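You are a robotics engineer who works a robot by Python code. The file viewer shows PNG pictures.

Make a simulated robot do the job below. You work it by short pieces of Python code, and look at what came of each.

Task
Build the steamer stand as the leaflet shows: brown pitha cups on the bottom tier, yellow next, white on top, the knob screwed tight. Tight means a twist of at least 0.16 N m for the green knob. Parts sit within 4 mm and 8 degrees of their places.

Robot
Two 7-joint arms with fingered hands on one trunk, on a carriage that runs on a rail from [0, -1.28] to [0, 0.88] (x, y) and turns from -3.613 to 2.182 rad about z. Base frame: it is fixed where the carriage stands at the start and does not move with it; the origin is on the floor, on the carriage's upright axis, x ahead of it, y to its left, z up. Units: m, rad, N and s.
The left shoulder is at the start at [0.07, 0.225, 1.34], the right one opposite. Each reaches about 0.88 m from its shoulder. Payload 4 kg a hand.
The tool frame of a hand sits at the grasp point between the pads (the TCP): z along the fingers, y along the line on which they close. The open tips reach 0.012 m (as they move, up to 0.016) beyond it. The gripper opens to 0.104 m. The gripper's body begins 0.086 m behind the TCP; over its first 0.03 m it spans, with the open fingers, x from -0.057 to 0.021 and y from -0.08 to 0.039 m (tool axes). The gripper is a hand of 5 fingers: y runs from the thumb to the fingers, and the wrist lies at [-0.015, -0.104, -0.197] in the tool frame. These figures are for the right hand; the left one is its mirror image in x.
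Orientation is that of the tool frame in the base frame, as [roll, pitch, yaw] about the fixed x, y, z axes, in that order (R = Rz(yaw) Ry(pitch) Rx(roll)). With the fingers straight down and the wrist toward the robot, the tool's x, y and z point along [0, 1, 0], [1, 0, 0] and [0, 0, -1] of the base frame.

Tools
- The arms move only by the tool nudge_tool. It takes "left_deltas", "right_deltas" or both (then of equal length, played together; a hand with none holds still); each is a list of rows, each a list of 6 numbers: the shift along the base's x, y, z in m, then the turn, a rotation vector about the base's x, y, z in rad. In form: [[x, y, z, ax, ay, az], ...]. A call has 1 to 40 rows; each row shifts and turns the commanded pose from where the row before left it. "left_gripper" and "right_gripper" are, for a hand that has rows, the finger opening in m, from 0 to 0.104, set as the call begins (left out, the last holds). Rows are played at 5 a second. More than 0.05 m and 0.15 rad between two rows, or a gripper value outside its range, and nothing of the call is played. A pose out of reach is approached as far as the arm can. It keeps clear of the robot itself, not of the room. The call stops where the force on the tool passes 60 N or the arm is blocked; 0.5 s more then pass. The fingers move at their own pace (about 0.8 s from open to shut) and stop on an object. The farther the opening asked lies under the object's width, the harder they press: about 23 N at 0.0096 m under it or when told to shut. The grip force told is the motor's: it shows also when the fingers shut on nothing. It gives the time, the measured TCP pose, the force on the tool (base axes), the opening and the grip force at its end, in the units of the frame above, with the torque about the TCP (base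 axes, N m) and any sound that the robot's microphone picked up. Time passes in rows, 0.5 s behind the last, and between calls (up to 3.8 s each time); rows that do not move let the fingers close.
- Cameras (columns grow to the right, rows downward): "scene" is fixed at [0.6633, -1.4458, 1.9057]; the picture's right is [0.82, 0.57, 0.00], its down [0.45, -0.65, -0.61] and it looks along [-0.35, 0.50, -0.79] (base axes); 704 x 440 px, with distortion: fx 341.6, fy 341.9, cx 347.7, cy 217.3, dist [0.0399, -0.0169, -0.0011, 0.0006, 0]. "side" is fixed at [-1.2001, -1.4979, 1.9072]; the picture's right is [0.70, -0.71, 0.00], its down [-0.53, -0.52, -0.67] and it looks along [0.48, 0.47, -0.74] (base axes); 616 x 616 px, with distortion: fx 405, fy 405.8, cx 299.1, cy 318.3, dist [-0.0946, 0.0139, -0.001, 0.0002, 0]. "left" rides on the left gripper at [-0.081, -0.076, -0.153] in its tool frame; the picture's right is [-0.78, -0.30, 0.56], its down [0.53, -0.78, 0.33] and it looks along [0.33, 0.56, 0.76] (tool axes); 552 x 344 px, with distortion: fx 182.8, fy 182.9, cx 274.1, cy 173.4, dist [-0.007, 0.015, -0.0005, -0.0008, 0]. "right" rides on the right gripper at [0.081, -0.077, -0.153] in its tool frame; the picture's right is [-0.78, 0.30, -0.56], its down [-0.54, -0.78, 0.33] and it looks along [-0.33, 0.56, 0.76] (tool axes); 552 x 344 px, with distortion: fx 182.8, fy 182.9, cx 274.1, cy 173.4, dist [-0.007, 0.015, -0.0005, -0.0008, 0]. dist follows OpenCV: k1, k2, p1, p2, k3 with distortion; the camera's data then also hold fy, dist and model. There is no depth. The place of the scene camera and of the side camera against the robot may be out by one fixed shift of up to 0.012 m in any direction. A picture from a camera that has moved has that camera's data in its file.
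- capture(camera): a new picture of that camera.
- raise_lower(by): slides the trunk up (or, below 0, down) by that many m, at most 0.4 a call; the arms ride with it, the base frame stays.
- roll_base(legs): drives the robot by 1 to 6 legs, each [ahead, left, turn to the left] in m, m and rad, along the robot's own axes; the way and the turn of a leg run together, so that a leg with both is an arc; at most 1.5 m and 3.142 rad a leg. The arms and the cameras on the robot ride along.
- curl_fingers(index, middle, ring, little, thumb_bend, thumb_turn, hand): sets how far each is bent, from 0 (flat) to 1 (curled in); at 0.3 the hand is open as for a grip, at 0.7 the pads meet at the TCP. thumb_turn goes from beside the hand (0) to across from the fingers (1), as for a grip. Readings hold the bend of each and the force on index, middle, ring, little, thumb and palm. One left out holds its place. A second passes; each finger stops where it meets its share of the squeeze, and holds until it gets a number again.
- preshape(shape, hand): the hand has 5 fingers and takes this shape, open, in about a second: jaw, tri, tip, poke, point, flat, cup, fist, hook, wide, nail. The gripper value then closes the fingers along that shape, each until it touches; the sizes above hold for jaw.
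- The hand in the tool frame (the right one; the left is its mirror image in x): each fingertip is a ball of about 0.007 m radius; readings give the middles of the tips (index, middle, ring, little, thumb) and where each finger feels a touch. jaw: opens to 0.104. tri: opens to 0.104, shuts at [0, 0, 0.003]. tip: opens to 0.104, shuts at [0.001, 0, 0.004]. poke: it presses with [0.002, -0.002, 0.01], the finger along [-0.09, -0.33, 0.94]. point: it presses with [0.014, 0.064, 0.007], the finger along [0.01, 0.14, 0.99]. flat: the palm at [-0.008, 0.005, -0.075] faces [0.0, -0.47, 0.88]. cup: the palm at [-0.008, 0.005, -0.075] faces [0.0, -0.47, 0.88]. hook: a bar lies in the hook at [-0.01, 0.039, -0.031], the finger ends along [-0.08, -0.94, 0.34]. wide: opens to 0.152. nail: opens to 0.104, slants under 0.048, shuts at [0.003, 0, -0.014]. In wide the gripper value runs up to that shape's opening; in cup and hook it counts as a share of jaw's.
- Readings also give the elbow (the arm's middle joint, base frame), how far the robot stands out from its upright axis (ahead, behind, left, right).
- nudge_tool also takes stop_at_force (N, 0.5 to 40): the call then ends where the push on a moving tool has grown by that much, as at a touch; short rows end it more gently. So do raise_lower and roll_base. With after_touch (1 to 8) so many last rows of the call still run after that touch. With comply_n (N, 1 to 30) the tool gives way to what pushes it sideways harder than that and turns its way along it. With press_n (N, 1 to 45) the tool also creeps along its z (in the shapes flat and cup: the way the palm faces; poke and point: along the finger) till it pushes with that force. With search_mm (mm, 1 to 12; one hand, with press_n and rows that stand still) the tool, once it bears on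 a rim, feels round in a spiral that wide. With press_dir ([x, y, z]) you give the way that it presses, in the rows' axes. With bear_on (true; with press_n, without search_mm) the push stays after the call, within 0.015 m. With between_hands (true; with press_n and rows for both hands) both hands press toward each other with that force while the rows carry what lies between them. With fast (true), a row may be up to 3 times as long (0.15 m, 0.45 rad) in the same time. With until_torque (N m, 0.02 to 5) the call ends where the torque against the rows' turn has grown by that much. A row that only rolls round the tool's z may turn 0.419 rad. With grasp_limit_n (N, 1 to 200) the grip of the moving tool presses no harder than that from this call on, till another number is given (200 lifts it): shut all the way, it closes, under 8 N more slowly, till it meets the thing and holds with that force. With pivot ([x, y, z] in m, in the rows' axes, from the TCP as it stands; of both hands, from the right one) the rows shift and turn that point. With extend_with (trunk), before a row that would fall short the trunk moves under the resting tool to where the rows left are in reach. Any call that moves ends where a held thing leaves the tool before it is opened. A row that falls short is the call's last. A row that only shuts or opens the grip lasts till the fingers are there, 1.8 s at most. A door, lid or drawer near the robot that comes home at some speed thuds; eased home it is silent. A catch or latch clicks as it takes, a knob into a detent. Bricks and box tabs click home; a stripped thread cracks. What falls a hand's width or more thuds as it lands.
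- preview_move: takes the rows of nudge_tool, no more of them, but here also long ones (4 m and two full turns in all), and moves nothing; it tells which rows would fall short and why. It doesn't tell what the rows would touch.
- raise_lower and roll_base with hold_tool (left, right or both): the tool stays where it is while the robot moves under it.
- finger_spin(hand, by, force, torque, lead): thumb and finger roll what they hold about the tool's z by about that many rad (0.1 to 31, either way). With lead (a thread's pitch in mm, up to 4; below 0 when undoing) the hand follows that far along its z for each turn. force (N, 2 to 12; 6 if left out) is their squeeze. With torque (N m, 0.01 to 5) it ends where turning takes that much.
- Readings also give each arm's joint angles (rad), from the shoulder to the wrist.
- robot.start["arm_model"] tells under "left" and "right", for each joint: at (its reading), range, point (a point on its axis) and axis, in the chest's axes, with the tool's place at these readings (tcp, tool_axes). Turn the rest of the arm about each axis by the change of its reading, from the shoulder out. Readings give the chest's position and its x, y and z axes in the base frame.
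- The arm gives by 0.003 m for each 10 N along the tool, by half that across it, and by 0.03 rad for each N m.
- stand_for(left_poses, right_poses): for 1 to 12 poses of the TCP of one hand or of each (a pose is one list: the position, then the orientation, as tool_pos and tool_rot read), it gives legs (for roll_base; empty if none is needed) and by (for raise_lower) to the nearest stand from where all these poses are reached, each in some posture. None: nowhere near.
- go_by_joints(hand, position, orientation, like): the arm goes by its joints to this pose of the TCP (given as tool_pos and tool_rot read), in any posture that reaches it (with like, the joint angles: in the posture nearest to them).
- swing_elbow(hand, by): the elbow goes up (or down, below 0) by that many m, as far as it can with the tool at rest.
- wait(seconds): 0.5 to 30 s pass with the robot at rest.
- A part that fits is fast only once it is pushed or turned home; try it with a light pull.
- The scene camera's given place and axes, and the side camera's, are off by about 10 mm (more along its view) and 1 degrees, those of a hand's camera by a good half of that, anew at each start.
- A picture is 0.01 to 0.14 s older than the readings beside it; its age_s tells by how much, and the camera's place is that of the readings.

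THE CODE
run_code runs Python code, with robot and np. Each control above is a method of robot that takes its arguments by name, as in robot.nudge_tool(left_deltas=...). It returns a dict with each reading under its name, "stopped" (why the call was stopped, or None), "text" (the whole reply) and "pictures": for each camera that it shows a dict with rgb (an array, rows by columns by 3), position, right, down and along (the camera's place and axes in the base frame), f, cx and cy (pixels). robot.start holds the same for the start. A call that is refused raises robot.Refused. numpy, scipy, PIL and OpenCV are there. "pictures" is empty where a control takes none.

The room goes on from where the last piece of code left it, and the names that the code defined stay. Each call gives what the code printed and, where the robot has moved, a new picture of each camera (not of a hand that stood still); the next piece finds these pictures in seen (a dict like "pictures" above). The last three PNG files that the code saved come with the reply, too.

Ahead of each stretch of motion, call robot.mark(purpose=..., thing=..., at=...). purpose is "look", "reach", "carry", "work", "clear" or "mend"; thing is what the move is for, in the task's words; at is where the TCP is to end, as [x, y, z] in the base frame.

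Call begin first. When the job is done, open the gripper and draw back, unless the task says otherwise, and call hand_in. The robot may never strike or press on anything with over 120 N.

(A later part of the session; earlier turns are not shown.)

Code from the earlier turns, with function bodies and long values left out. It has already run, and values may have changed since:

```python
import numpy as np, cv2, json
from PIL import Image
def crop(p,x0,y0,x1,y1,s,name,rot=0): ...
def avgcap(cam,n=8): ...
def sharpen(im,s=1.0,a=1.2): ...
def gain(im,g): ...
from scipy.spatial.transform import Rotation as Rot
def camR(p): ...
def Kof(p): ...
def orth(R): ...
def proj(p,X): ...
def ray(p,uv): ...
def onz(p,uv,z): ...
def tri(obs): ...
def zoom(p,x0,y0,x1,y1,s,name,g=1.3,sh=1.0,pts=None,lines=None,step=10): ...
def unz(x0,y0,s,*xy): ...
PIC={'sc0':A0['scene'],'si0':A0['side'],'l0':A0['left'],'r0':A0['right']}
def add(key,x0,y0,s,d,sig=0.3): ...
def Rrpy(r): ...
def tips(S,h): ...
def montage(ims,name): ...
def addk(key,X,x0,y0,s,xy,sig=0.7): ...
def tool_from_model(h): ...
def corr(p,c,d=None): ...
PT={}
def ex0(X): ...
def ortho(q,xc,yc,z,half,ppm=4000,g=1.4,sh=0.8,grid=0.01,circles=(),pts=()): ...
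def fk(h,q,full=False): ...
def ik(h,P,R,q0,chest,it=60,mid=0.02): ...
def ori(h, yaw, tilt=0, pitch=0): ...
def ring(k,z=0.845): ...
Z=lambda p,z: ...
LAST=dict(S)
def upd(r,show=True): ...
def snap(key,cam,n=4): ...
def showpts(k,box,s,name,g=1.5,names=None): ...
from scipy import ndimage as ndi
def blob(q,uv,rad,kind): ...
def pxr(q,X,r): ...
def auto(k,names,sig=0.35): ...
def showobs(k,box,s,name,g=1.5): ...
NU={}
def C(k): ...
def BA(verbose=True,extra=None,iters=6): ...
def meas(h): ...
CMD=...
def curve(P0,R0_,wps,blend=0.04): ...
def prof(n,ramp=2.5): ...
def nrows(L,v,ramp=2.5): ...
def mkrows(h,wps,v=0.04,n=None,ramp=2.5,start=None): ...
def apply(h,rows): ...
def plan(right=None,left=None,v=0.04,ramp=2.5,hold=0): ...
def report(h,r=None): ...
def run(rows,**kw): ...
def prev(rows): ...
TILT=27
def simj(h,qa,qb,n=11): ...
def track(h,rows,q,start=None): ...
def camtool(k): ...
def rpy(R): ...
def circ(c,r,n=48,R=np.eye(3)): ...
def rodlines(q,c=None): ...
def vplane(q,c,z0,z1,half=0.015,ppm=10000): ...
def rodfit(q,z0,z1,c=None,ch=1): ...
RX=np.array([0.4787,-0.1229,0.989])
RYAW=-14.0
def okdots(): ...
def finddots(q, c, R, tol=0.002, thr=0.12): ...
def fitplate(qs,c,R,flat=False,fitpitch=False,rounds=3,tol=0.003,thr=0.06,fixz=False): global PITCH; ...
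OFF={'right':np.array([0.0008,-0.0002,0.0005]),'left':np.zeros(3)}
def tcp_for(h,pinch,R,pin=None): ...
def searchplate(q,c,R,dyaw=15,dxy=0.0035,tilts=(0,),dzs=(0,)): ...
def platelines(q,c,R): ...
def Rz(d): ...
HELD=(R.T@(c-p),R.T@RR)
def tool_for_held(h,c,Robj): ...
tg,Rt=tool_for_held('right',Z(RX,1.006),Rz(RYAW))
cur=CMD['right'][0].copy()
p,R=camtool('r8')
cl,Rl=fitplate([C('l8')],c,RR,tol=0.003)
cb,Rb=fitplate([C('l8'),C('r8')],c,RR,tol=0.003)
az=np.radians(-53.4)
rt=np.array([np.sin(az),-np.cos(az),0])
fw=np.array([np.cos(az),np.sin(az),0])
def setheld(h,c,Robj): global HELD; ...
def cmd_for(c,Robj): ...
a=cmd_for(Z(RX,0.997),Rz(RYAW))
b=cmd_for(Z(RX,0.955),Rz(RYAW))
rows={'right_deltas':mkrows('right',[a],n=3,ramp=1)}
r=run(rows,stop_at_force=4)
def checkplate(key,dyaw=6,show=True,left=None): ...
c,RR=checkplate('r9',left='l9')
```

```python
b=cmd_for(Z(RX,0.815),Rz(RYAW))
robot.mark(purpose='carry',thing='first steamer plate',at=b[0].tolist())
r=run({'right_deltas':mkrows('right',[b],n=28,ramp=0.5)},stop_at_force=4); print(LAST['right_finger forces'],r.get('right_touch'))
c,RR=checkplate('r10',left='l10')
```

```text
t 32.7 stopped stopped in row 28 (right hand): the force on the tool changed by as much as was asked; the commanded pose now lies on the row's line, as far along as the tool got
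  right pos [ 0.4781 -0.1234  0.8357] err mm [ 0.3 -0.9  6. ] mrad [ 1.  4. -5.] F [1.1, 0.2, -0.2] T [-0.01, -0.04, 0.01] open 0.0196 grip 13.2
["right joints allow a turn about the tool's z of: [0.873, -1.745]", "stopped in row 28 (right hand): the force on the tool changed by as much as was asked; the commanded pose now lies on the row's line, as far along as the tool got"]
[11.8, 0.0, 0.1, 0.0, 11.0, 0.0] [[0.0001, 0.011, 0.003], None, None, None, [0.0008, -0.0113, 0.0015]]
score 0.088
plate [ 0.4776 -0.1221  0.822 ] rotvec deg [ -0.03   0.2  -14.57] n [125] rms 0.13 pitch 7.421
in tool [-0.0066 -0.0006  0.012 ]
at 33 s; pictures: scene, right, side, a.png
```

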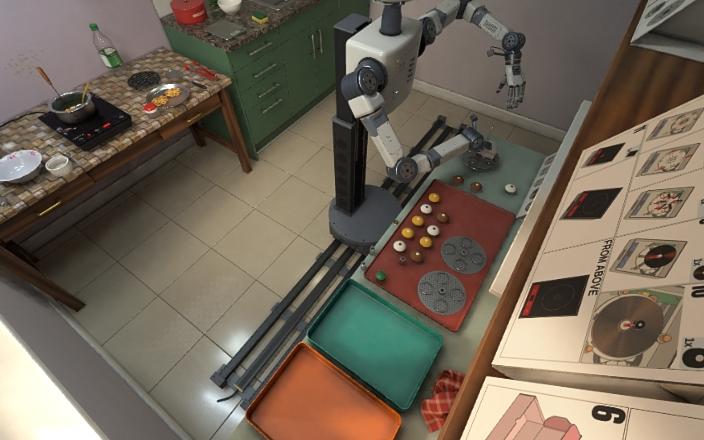

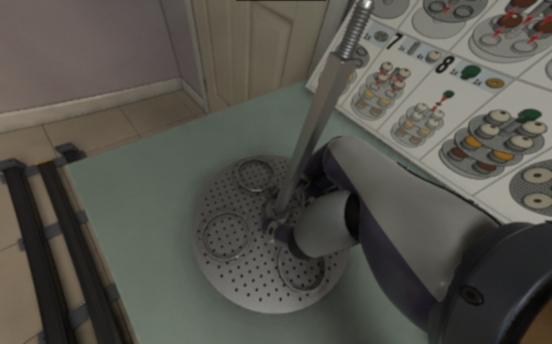

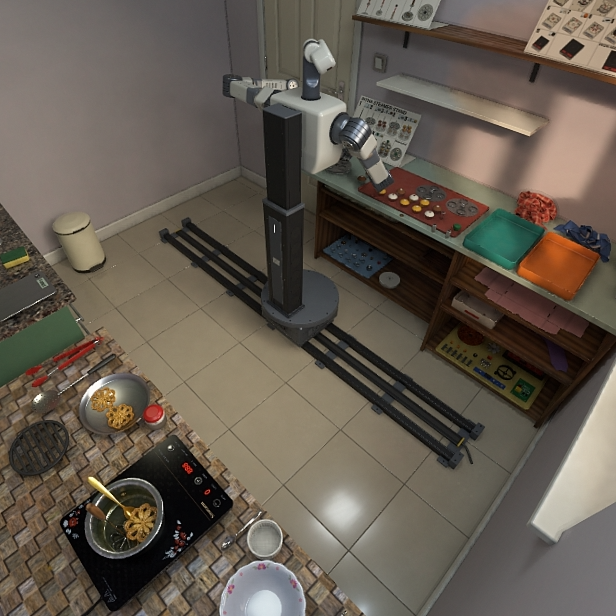

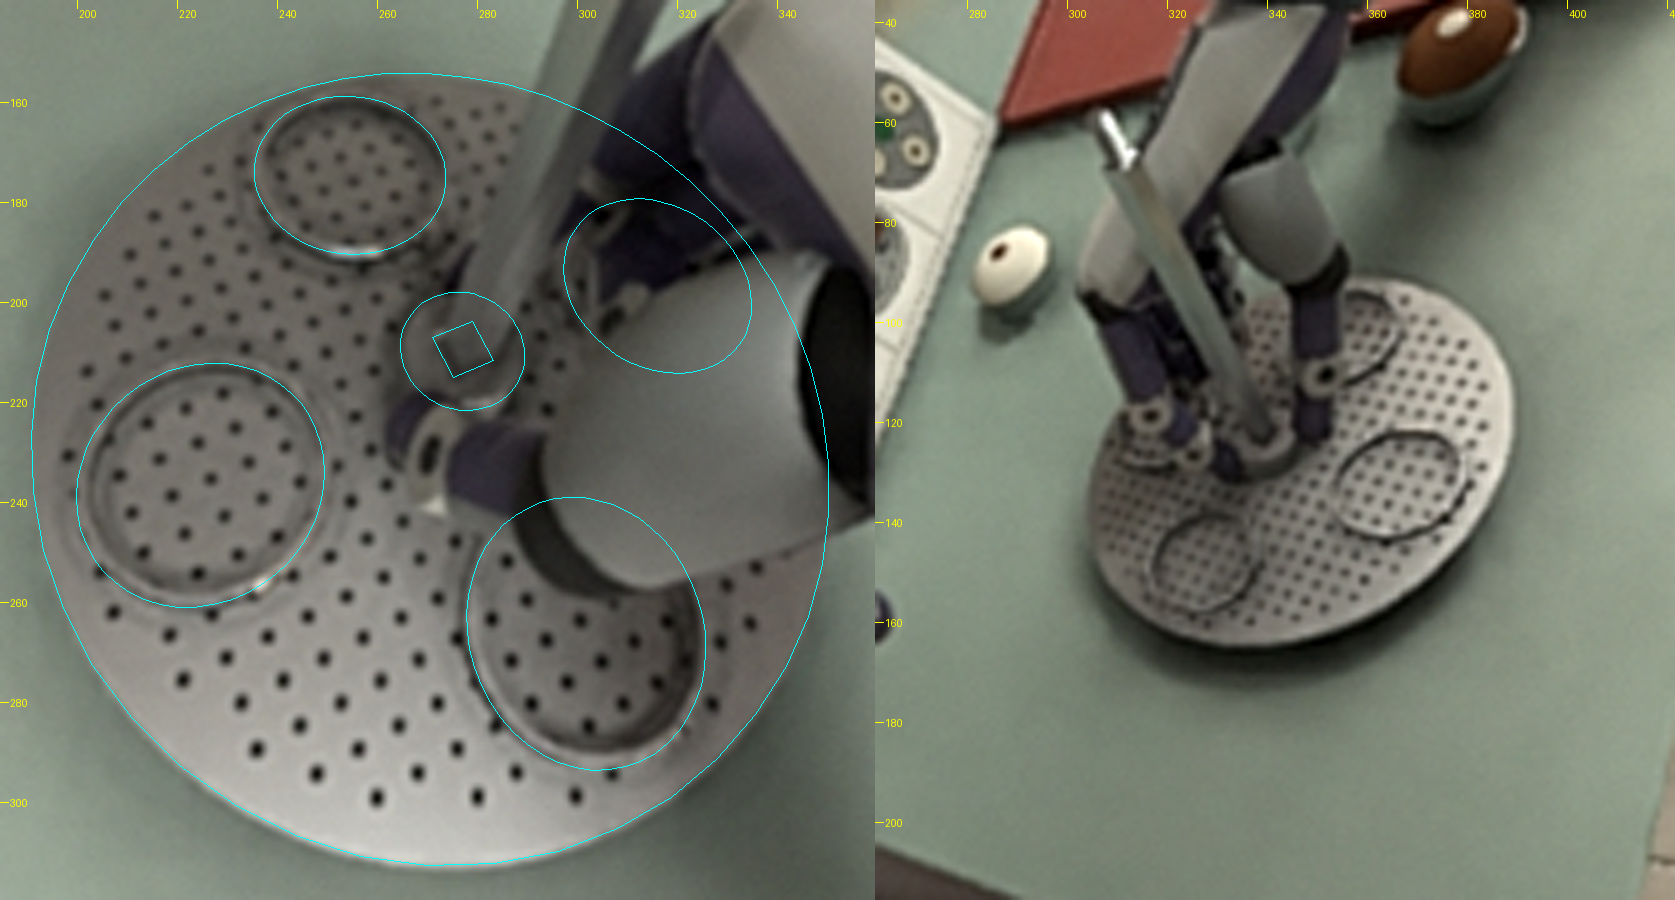

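```python
q=C('r10'); cc=Z(c,0)
def sq(c,z,a,yaw): return np.array([c[0],c[1],z])+a/2*np.array([(1,1,0),(1,-1,0),(-1,-1,0),(-1,1,0),(1,1,0)])@Rz(yaw).T
L=[proj(q,sq(cc,0.974,0.0074,RYAW)),proj(q,circ(Z(cc,0.989),0.003))]+[proj(q,np.array([sq(cc,0.974,0.0074,RYAW)[i],sq(cc,0.84,0.0074,RYAW)[i]])) for i in range(4)]
montage([zoom(q,280,0,390,170,6,None,g=1.7,lines=L),zoom(q,280,0,390,170,6,None,g=1.7)],'a.png')
zoom(q,385,30,552,215,7,'b.png',g=1.5,step=20)
print(q['position'],cc)
```

```text
[ 0.40754874 -0.15807238  1.00171952] [ 0.47764756 -0.12213974  0.        ]
at 33 s; pictures: a.png, b.png
```

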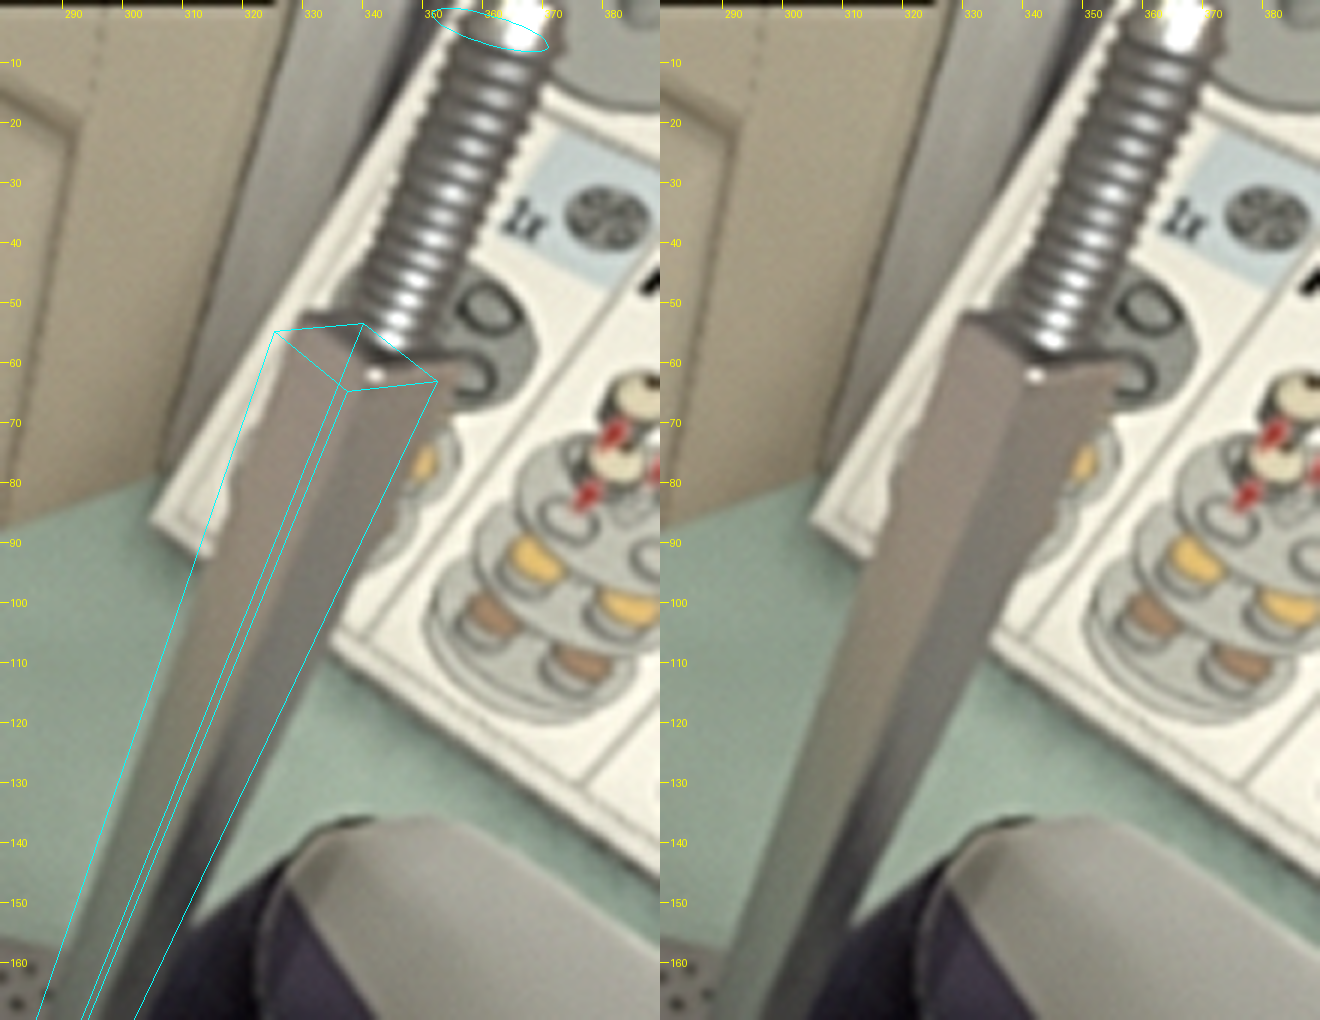

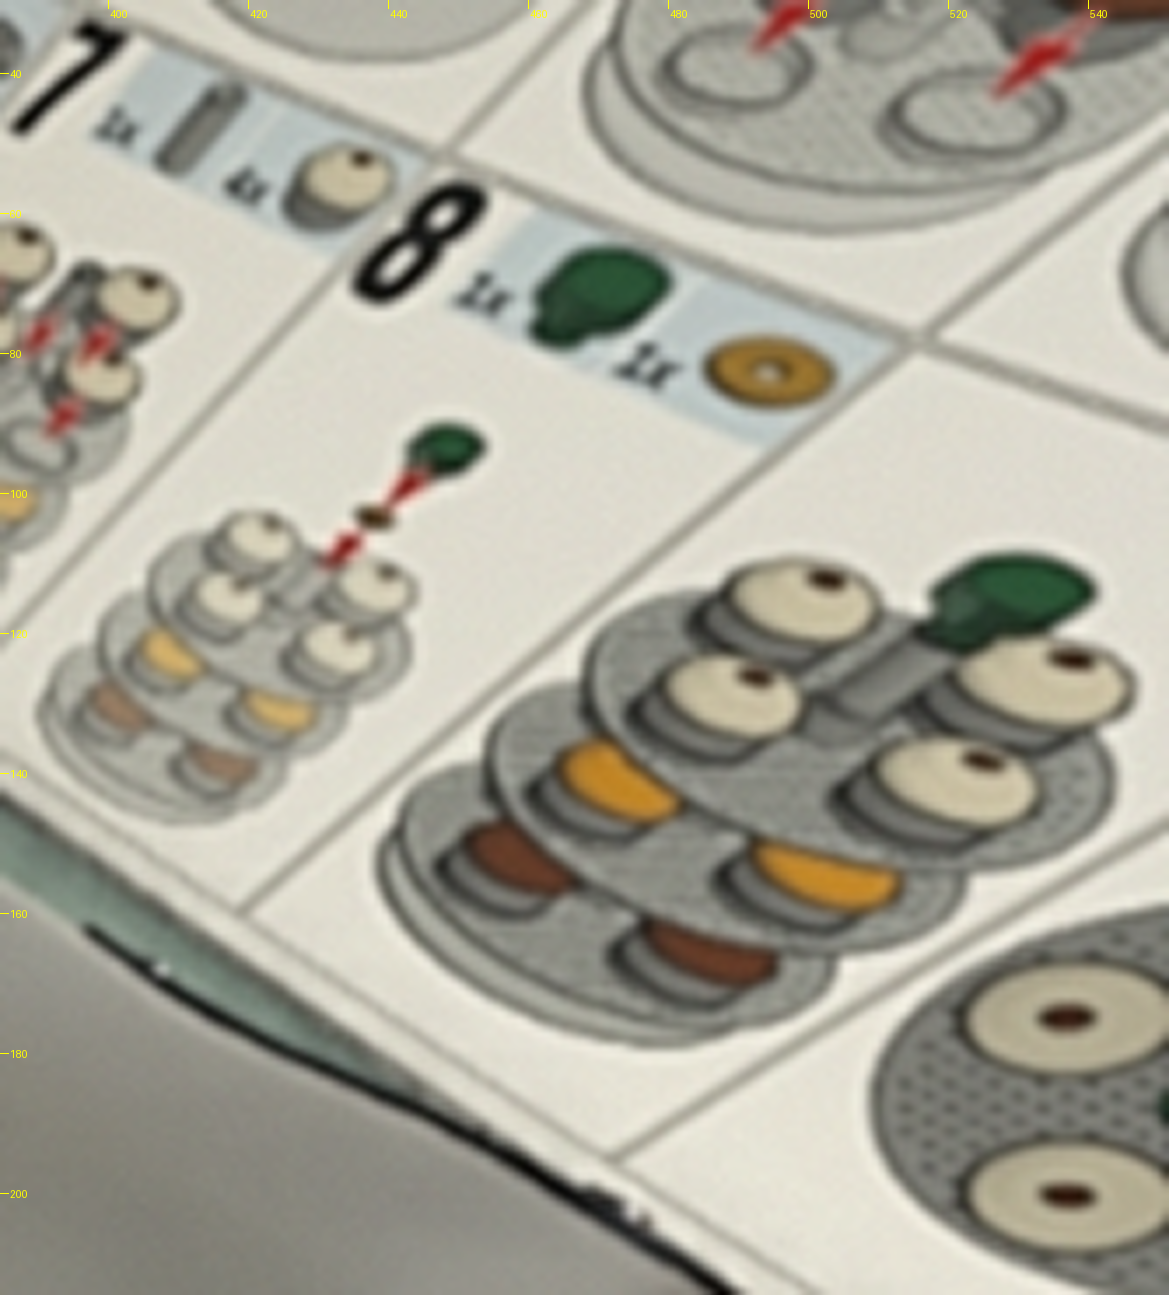

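```python
cc2=cc+0.0013*np.array([np.sin(np.radians(27)),-np.cos(np.radians(27)),0])
im,az,u=vplane(q,cc2,0.90,0.995,0.012); Image.fromarray(gain(im,1.8)).save('a.png')
for z0,z1 in[(0.96,0.97),(0.945,0.955),(0.925,0.935)]:
    im,az,u=vplane(q,cc2,z0,z1,0.008); pr=im.mean(0).mean(1); g=np.abs(np.gradient(ndi.gaussian_filter1d(pr,2)))
    f=lambda a,b:(u[(u>a)&(u<b)][np.argmax(g[(u>a)&(u<b)])])*1000
    l,m,rr=f(-0.007,-0.003),f(-0.002,0.002),f(0.003,0.007)
    print(round(az,1),round(l,2),round(m,2),round(rr,2),'yaw',round(az-45+np.degrees(np.arctan((m-(l+rr)/2)*0.94/((rr-l)/2))),1))
im,az,u=vplane(q,cc2-0.0027*np.array([np.cos(np.radians(27)),np.sin(np.radians(27)),0]),0.974,0.992,0.002); pr=im.mean(1).mean(1)
from scipy.signal import find_peaks
pk=find_peaks(pr,prominence=5)[0]; print((0.992-pk/1e4).round(4),np.diff(pk)/10)
```

```text
26.2 -5.75 -0.15 4.95 yaw -16.3
26.2 -5.65 -0.05 4.85 yaw -15.2
26.2 -5.65 0.25 4.65 yaw -11.0
[0.9903 0.9883 0.9873 0.9863 0.9853 0.9843 0.9833 0.9823 0.9813 0.9804
 0.9794 0.9784 0.9774 0.9764 0.9743] [2.  1.  1.  1.  1.  1.  1.  1.  0.9 1.  1.  1.  1.  2.1]
at 33 s; pictures: a.png
```

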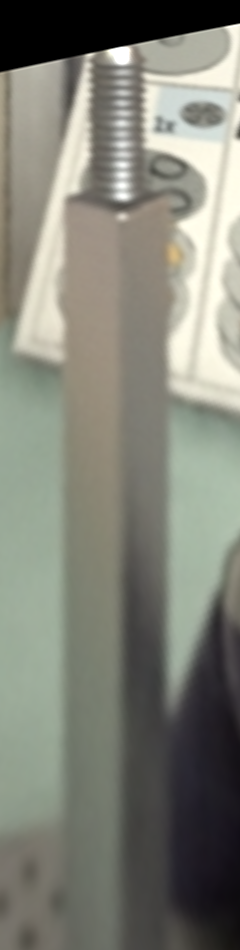

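```python
def cuplines(q,c,z0): return [proj(q,circ(Z(c,z0+dz),rr)) for dz,rr in[(0,0.018),(0.021,0.024)]]
ims=[]
for k,n,z0 in[('r5','B1',0.797),('r5','W0',0.797),('l5','B1',0.797),('r2','Y1',0.8025)]:
    q=C(k); u=proj(q,Z(PT[n],z0+0.015))[0]; w=max(28,pxr(q,PT[n],0.042))
    ims.append(zoom(q,u[0]-w,u[1]-w,u[0]+w,u[1]+w,450/(2*w),None,g=1.8,lines=cuplines(q,PT[n],z0)))
montage(ims,'a.png')
print(onz(C('l2'),unz(290,80,5,(682,930),(905,995),(760,873),(830,1054)),0.8235)-PT['B3'])
snap('sc3','scene',6);snap('si3','side',6)
montage([zoom(C('sc3'),300,235,450,345,6,None,step=20),zoom(C('si3'),420,200,530,280,8,None,step=20)],'b.png')
```

```text
[[ 0.01547625  0.02049067 -0.012619  ]
 [-0.01543992 -0.01947303 -0.012619  ]
 [ 0.02348246 -0.00978378 -0.012619  ]
 [-0.02424894  0.00739871 -0.012619  ]]
at 33 s; pictures: a.png, b.png
```

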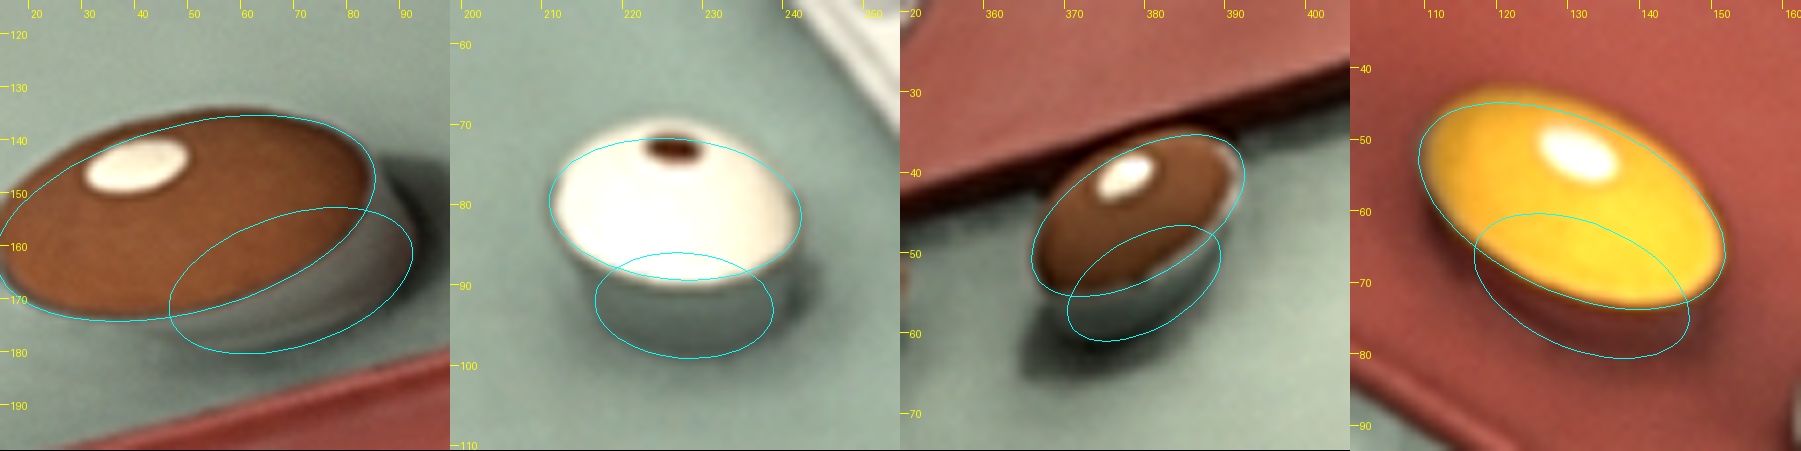

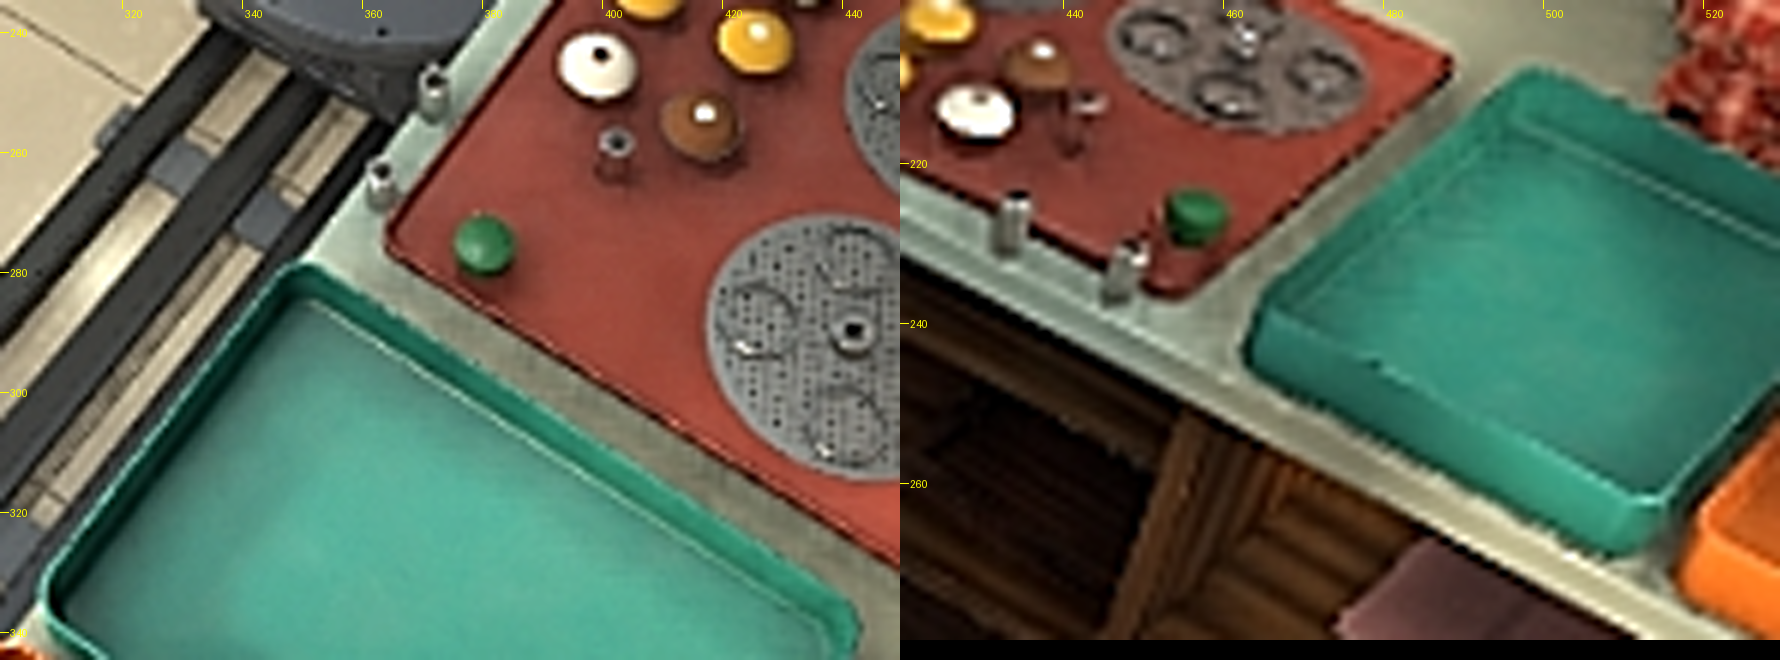

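```python
print('teal rim',onz(C('sc3'),unz(300,235,6,(295,262),(850,603)),0.85).round(3))
PL1=(c.copy(),RR.copy())
CMD['right']=[(meas('right')[0]+camtool('r10')[0])/2,Rt if False else cmd_for(Z(RX,0.82),Rz(RYAW))[1]]
CMD['right'][0][:2]=cmd_for(Z(RX,0.82),Rz(RYAW))[0][:2]
cur,Rc=CMD['right']; cur=cur.copy()
little=-Rc[:,0]*[1,1,0]; little/=np.linalg.norm(little)
Rs=ori('right',0,TILT); hov=tcp_for('right',Z(PT['S3'],0.868),Rs)
robot.mark(purpose='clear',thing='first steamer plate',at=(cur+little*0.03+[0,0,0.035]).tolist())
rows=plan(right=[(cur+little*0.008+[0,0,0.022],None,0.012),(cur+little*0.07+[0,0,0.07],None,0.04),((0.47,-0.68,0.92),Rs,0.08),(hov,Rs)],v=0.045,ramp=3)
rows['right_deltas']=[[0.]*6]*2+rows['right_deltas']; print(len(rows['right_deltas'])); prev(rows)
r=run({'right_deltas':rows['right_deltas'][:2]},right_gripper=0.036)
robot.mark(purpose='reach',thing='first spacer sleeve',at=hov.tolist())
r=run({'right_deltas':rows['right_deltas'][2:]})
snap('r11','right')
showpts('r11',(130,80,400,330),4,'a.png');
```

```text
teal rim [[ 0.35  -0.993  0.85 ]
 [ 0.692 -0.988  0.85 ]]
22
every row is in reach
right fingertips at the last pose, as now bent (base frame): [[0.475, -0.811, 0.869], [0.457, -0.848, 0.921], [0.456, -0.866, 0.919], [0.455, -0.879, 0.919], [0.442, -0.812, 0.87]]
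t 34.2 stopped None
  right pos [ 0.4779 -0.1232  0.8372] err mm [ 0.1 -0.7  1.5] mrad [ 0.  6. -4.] F [0.2, 1.0, 1.4] T [-0.04, 0.03, -0.03] open 0.0385 grip 0.1
["right joints allow a turn about the tool's z of: [0.873, -1.745]"]
t 38.7 stopped None
  right pos [ 0.4606 -0.8141  0.8713] err mm [ 0.7 -0.6  0.3] mrad [ 1. -1.  3.] F [-0.1, -0.3, -0.4] T [-0.01, 0.02, 0.01] open 0.0365 grip 0.0
["right joints allow a turn about the tool's z of: [0.175, -1.571]"]
at 39 s; pictures: scene, right, side, a.png
```

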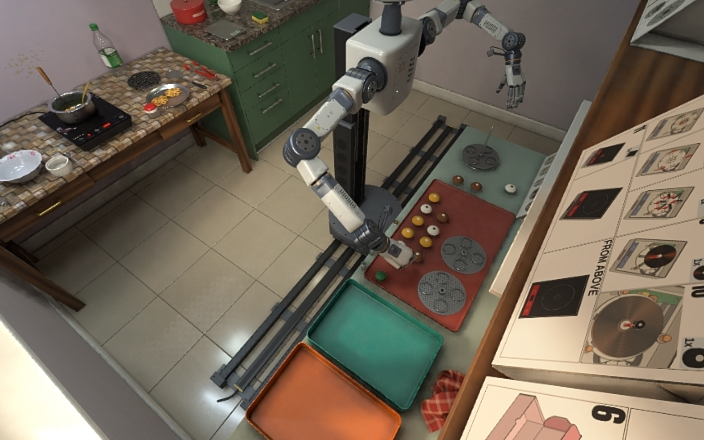

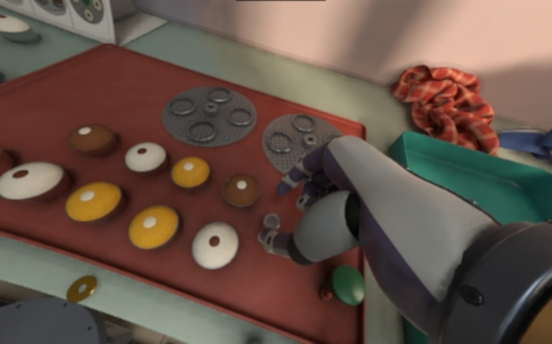

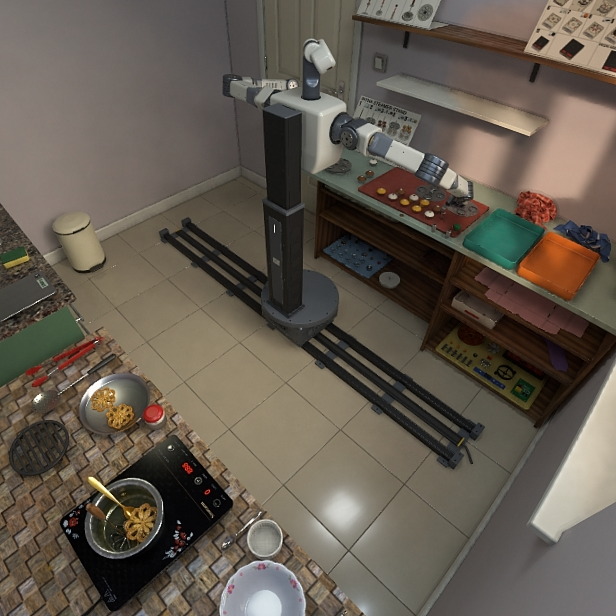

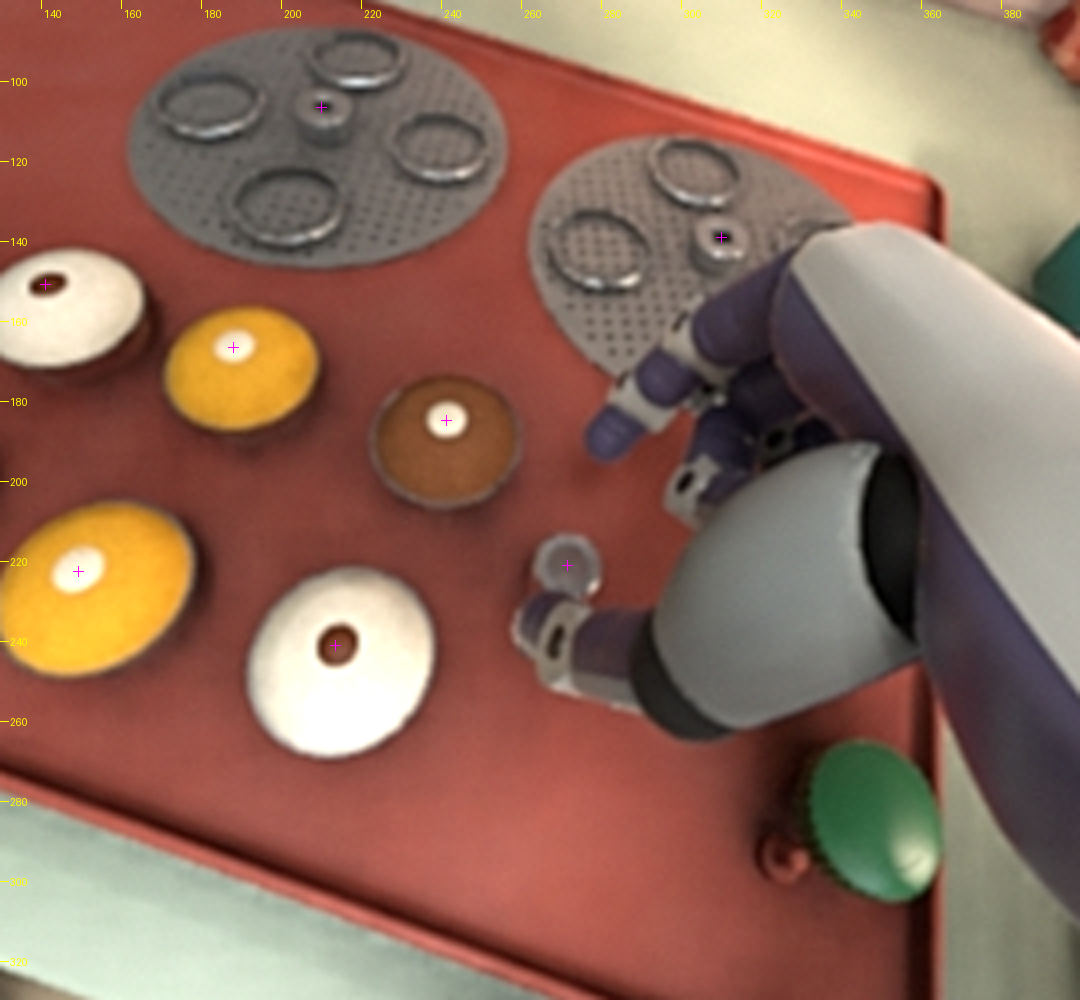

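```python
auto('r11',['Y2','Y3','Y4','B3','B4','W1','W2','W3','P2','P3']); add('r11',130,80,4,dict(S3=(568,567)))
def ex0(X):
    t=[n for n in['Y1','Y2','Y3','Y4','W1','W2','W3','B3','B4'] if n in X]; m=np.mean([X[n][2] for n in t])
    u=[n for n in['B1','B2','W0'] if n in X]; m2=np.mean([X[n][2] for n in u])
    return [(X[n][2]-m)/0.0005 for n in t]+[(X[n][2]-m2)/0.0005 for n in u]+[(X['P1'][2]-X['P2'][2])/0.0005,(X['P3'][2]-X['P2'][2])/0.0005,(X['S1'][2]-X['S2'][2])/0.0005]
auto('r6',['W0','B1','B2'])
BA(['S3','S1','S2','P2','P3','B3','B4','B1','B2'],extra=ex0)
montage([zoom(C('r11'),305,250,375,320,9,None,g=1.6),zoom(C('r11'),60,265,110,315,10,None,g=1.6)],'b.png')
OFF['right']=np.array([0.0005,-0.0005,0.0005])
tg=tcp_for('right',Z(PT['S3'],PT['S3'][2]-0.011),Rs)
robot.mark(purpose='reach',thing='first spacer sleeve',at=tg.tolist())
r=run(plan(right=[(tg,Rs)],v=0.016,ramp=2))
snap('r12','right'); print(LAST['right_finger forces'],tips(LAST,'right')[[0,4]].round(4))
zoom(C('r12'),230,160,330,260,8,'a.png',g=1.6,pts=proj(C('r12'),tips(LAST,'right')[[0,4]]),lines=[proj(C('r12'),circ(Z(PT['S3'],z),rr)) for z,rr in[(PT['S3'][2],0.009),(0.8025,0.009)]]);
```

```text
r11 {'Y2': [0.3, -0.5], 'Y3': [0.0, -0.4], 'Y4': [0.2, -0.4], 'B3': [0.4, -0.2], 'B4': [-0.0, -0.3], 'W1': [0.6, -0.3], 'W2': [0.6, -0.2], 'W3': [0.4, -0.3], 'P2': [0.3, -0.2], 'P3': [0.1, -0.1]}
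r6 {'W0': [-1.3, -0.3], 'B1': [-2.9, 0.5], 'B2': [-2.1, 0.1]}
cost 97.5 272 big []
left [ 4.7  3.1  3.3  5.4 -8.6  0.2] [0.8 0.8 0.9 1.6 1.9 1.3]
right [-1.6 -0.   5.9 -0.1  1.5 -6.7] [0.5 0.5 0.8 1.7 1.5 1.3]
B1 [ 0.4558 -0.3186  0.83  ] [0.5 0.5 0.7]
B2 [ 0.5355 -0.3108  0.8297] [0.4 0.5 0.7]
B3 [ 0.4914 -0.5467  0.8362] [0.6 0.5 0.8]
B4 [ 0.4918 -0.7629  0.8361] [0.8 0.6 0.9]
P2 [ 0.6266 -0.6473  0.8192] [0.7 0.6 0.9]
P3 [ 0.6268 -0.8325  0.8193] [1.1 0.8 1. ]
S1 [ 0.3458 -0.8363  0.8345] [0.9 0.9 1.2]
S2 [ 0.3536 -0.9074  0.8346] [1.3 1.2 1.2]
S3 [ 0.4593 -0.8131  0.8388] [0.8 0.6 1.3]
t 39.8 stopped None
  right pos [ 0.4595 -0.8149  0.8308] err mm [ 0.3 -1.1  0. ] mrad [-2. -1.  2.] F [-0.6, 0.3, -0.2] T [0.0, -0.01, 0.0] open 0.0365 grip 0.0
["right joints allow a turn about the tool's z of: [0.175, -1.222]"]
[0.0, 0.1, 0.0, 0.0, 0.0, 0.0] [[ 0.4853 -0.8114  0.8276]
 [ 0.4333 -0.8133  0.8286]]
at 40 s; pictures: scene, right, side, b.png, a.png
```

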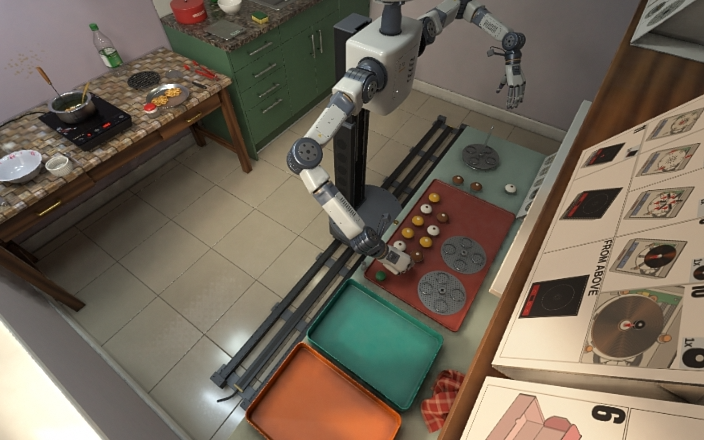

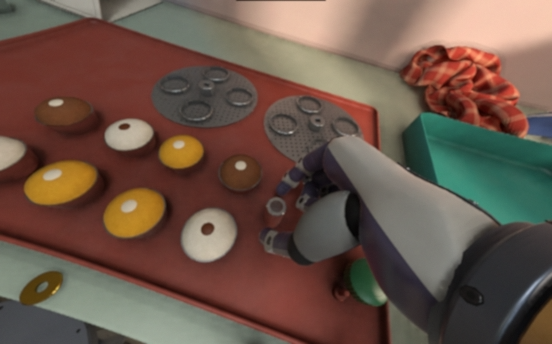

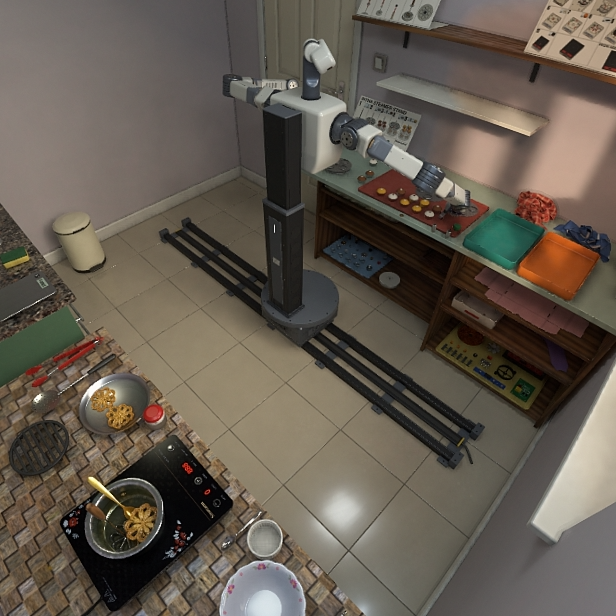

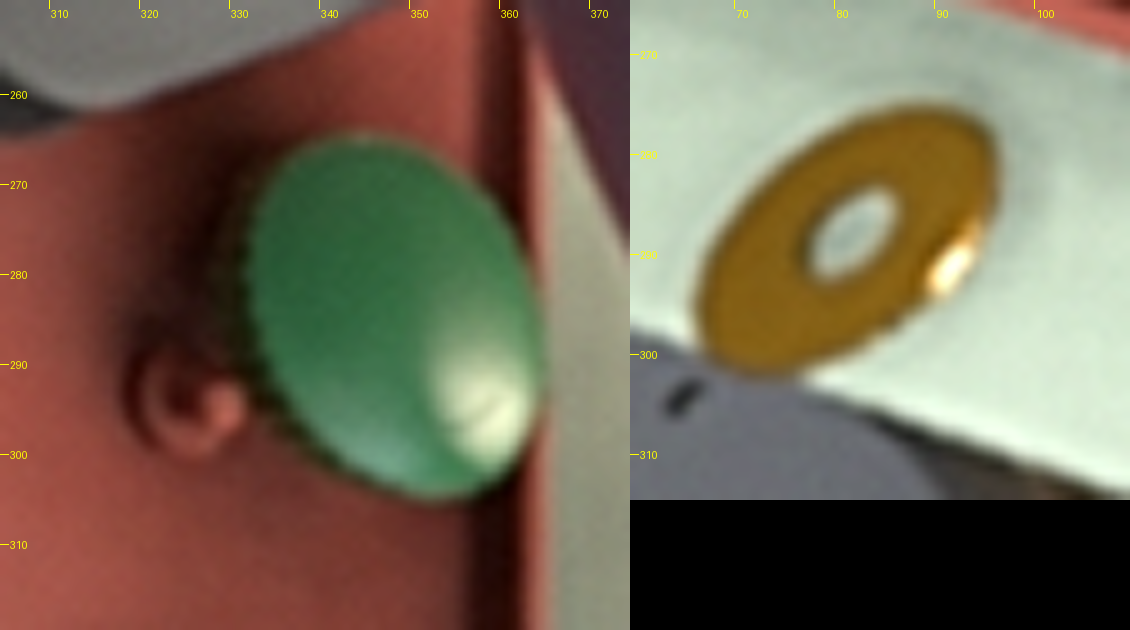

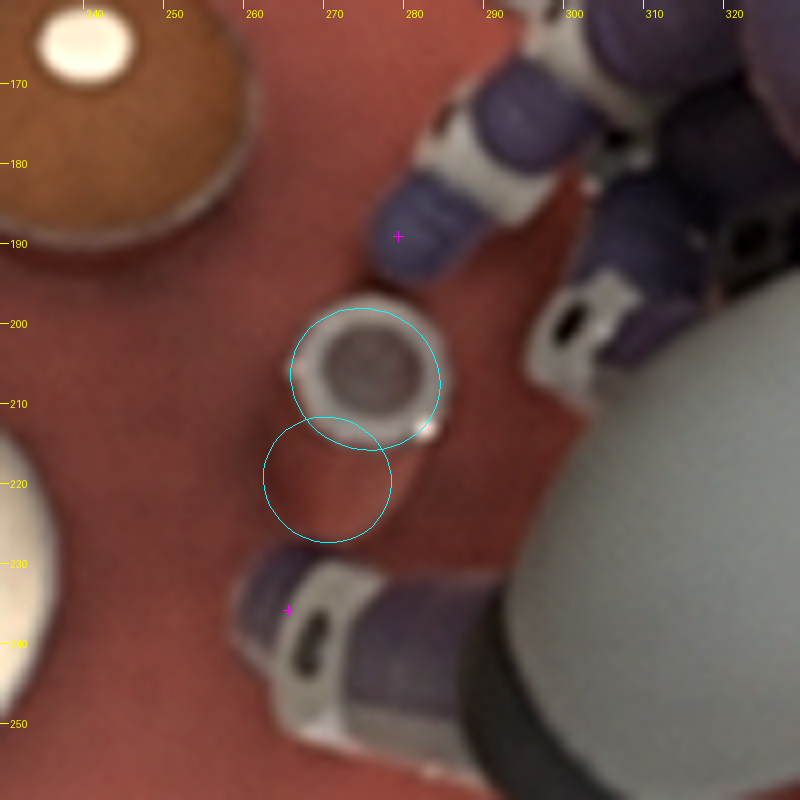

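```python
r=run({'right_deltas':[[0.]*6]*2},right_gripper=0.010); print(LAST['right_finger forces'],r.get('right_touch'))
snap('r13','right')
cur=CMD['right'][0].copy(); Rr=ori('right',30,TILT); tg=tcp_for('right',Z(RX,1.026),Rr)
rows=plan(right=[(cur+[0,0,0.08],None,0.04),((0.475,-0.26,1.045),Rr,0.08),(tg+[0,0,0.008],Rr,0.012),(tg,Rr)],v=0.045,ramp=3); prev(rows)
if LAST['right_opening']>0.013:
    robot.mark(purpose='carry',thing='first spacer sleeve',at=tg.tolist())
    r=run(rows); print(LAST['right_finger forces'],r.get('right_touch'))
    snap('r14','right');snap('l14','left',8)
    montage([zoom(C('r13'),240,175,310,250,10,None,g=1.6),zoom(C('r14'),240,175,310,250,10,None,g=1.6)],'a.png')
    zoom(C('l14'),265,0,345,90,12,'b.png',g=1.8)
```

```text
t 41.1 stopped None
  right pos [ 0.4595 -0.8148  0.8309] err mm [ 0.3 -1.   0.1] mrad [-2. -1.  2.] F [-1.1, 0.7, 0.0] T [-0.02, 0.01, -0.01] open 0.0156 grip 14.0
["right joints allow a turn about the tool's z of: [0.175, -1.222]"]
[12.5, 0.0, 0.2, 0.1, 12.5, 0.0] [[0.002, 0.0103, 0.0031], None, None, None, [0.0012, -0.0083, 0.0037]]
every row is in reach
right fingertips at the last pose, as now bent (base frame): [[0.489, -0.113, 1.028], [0.492, -0.153, 1.075], [0.498, -0.171, 1.074], [0.503, -0.182, 1.074], [0.467, -0.129, 1.028]]
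t 45.8 stopped None
  right pos [ 0.4793 -0.125   1.0311] err mm [ 0.1 -1.7  2.1] mrad [-1. -1. -5.] F [0.0, 0.0, -0.1] T [0.02, 0.02, -0.03] open 0.0142 grip 10.2
["right joints allow a turn about the tool's z of: [2.094, -2.443]"]
[9.4, 0.0, 0.0, 0.0, 9.6, 0.0] [[0.0005, 0.0101, 0.0029], None, None, None, [0.0011, -0.009, 0.0036]]
at 46 s; pictures: scene, right, side, a.png, b.png
```

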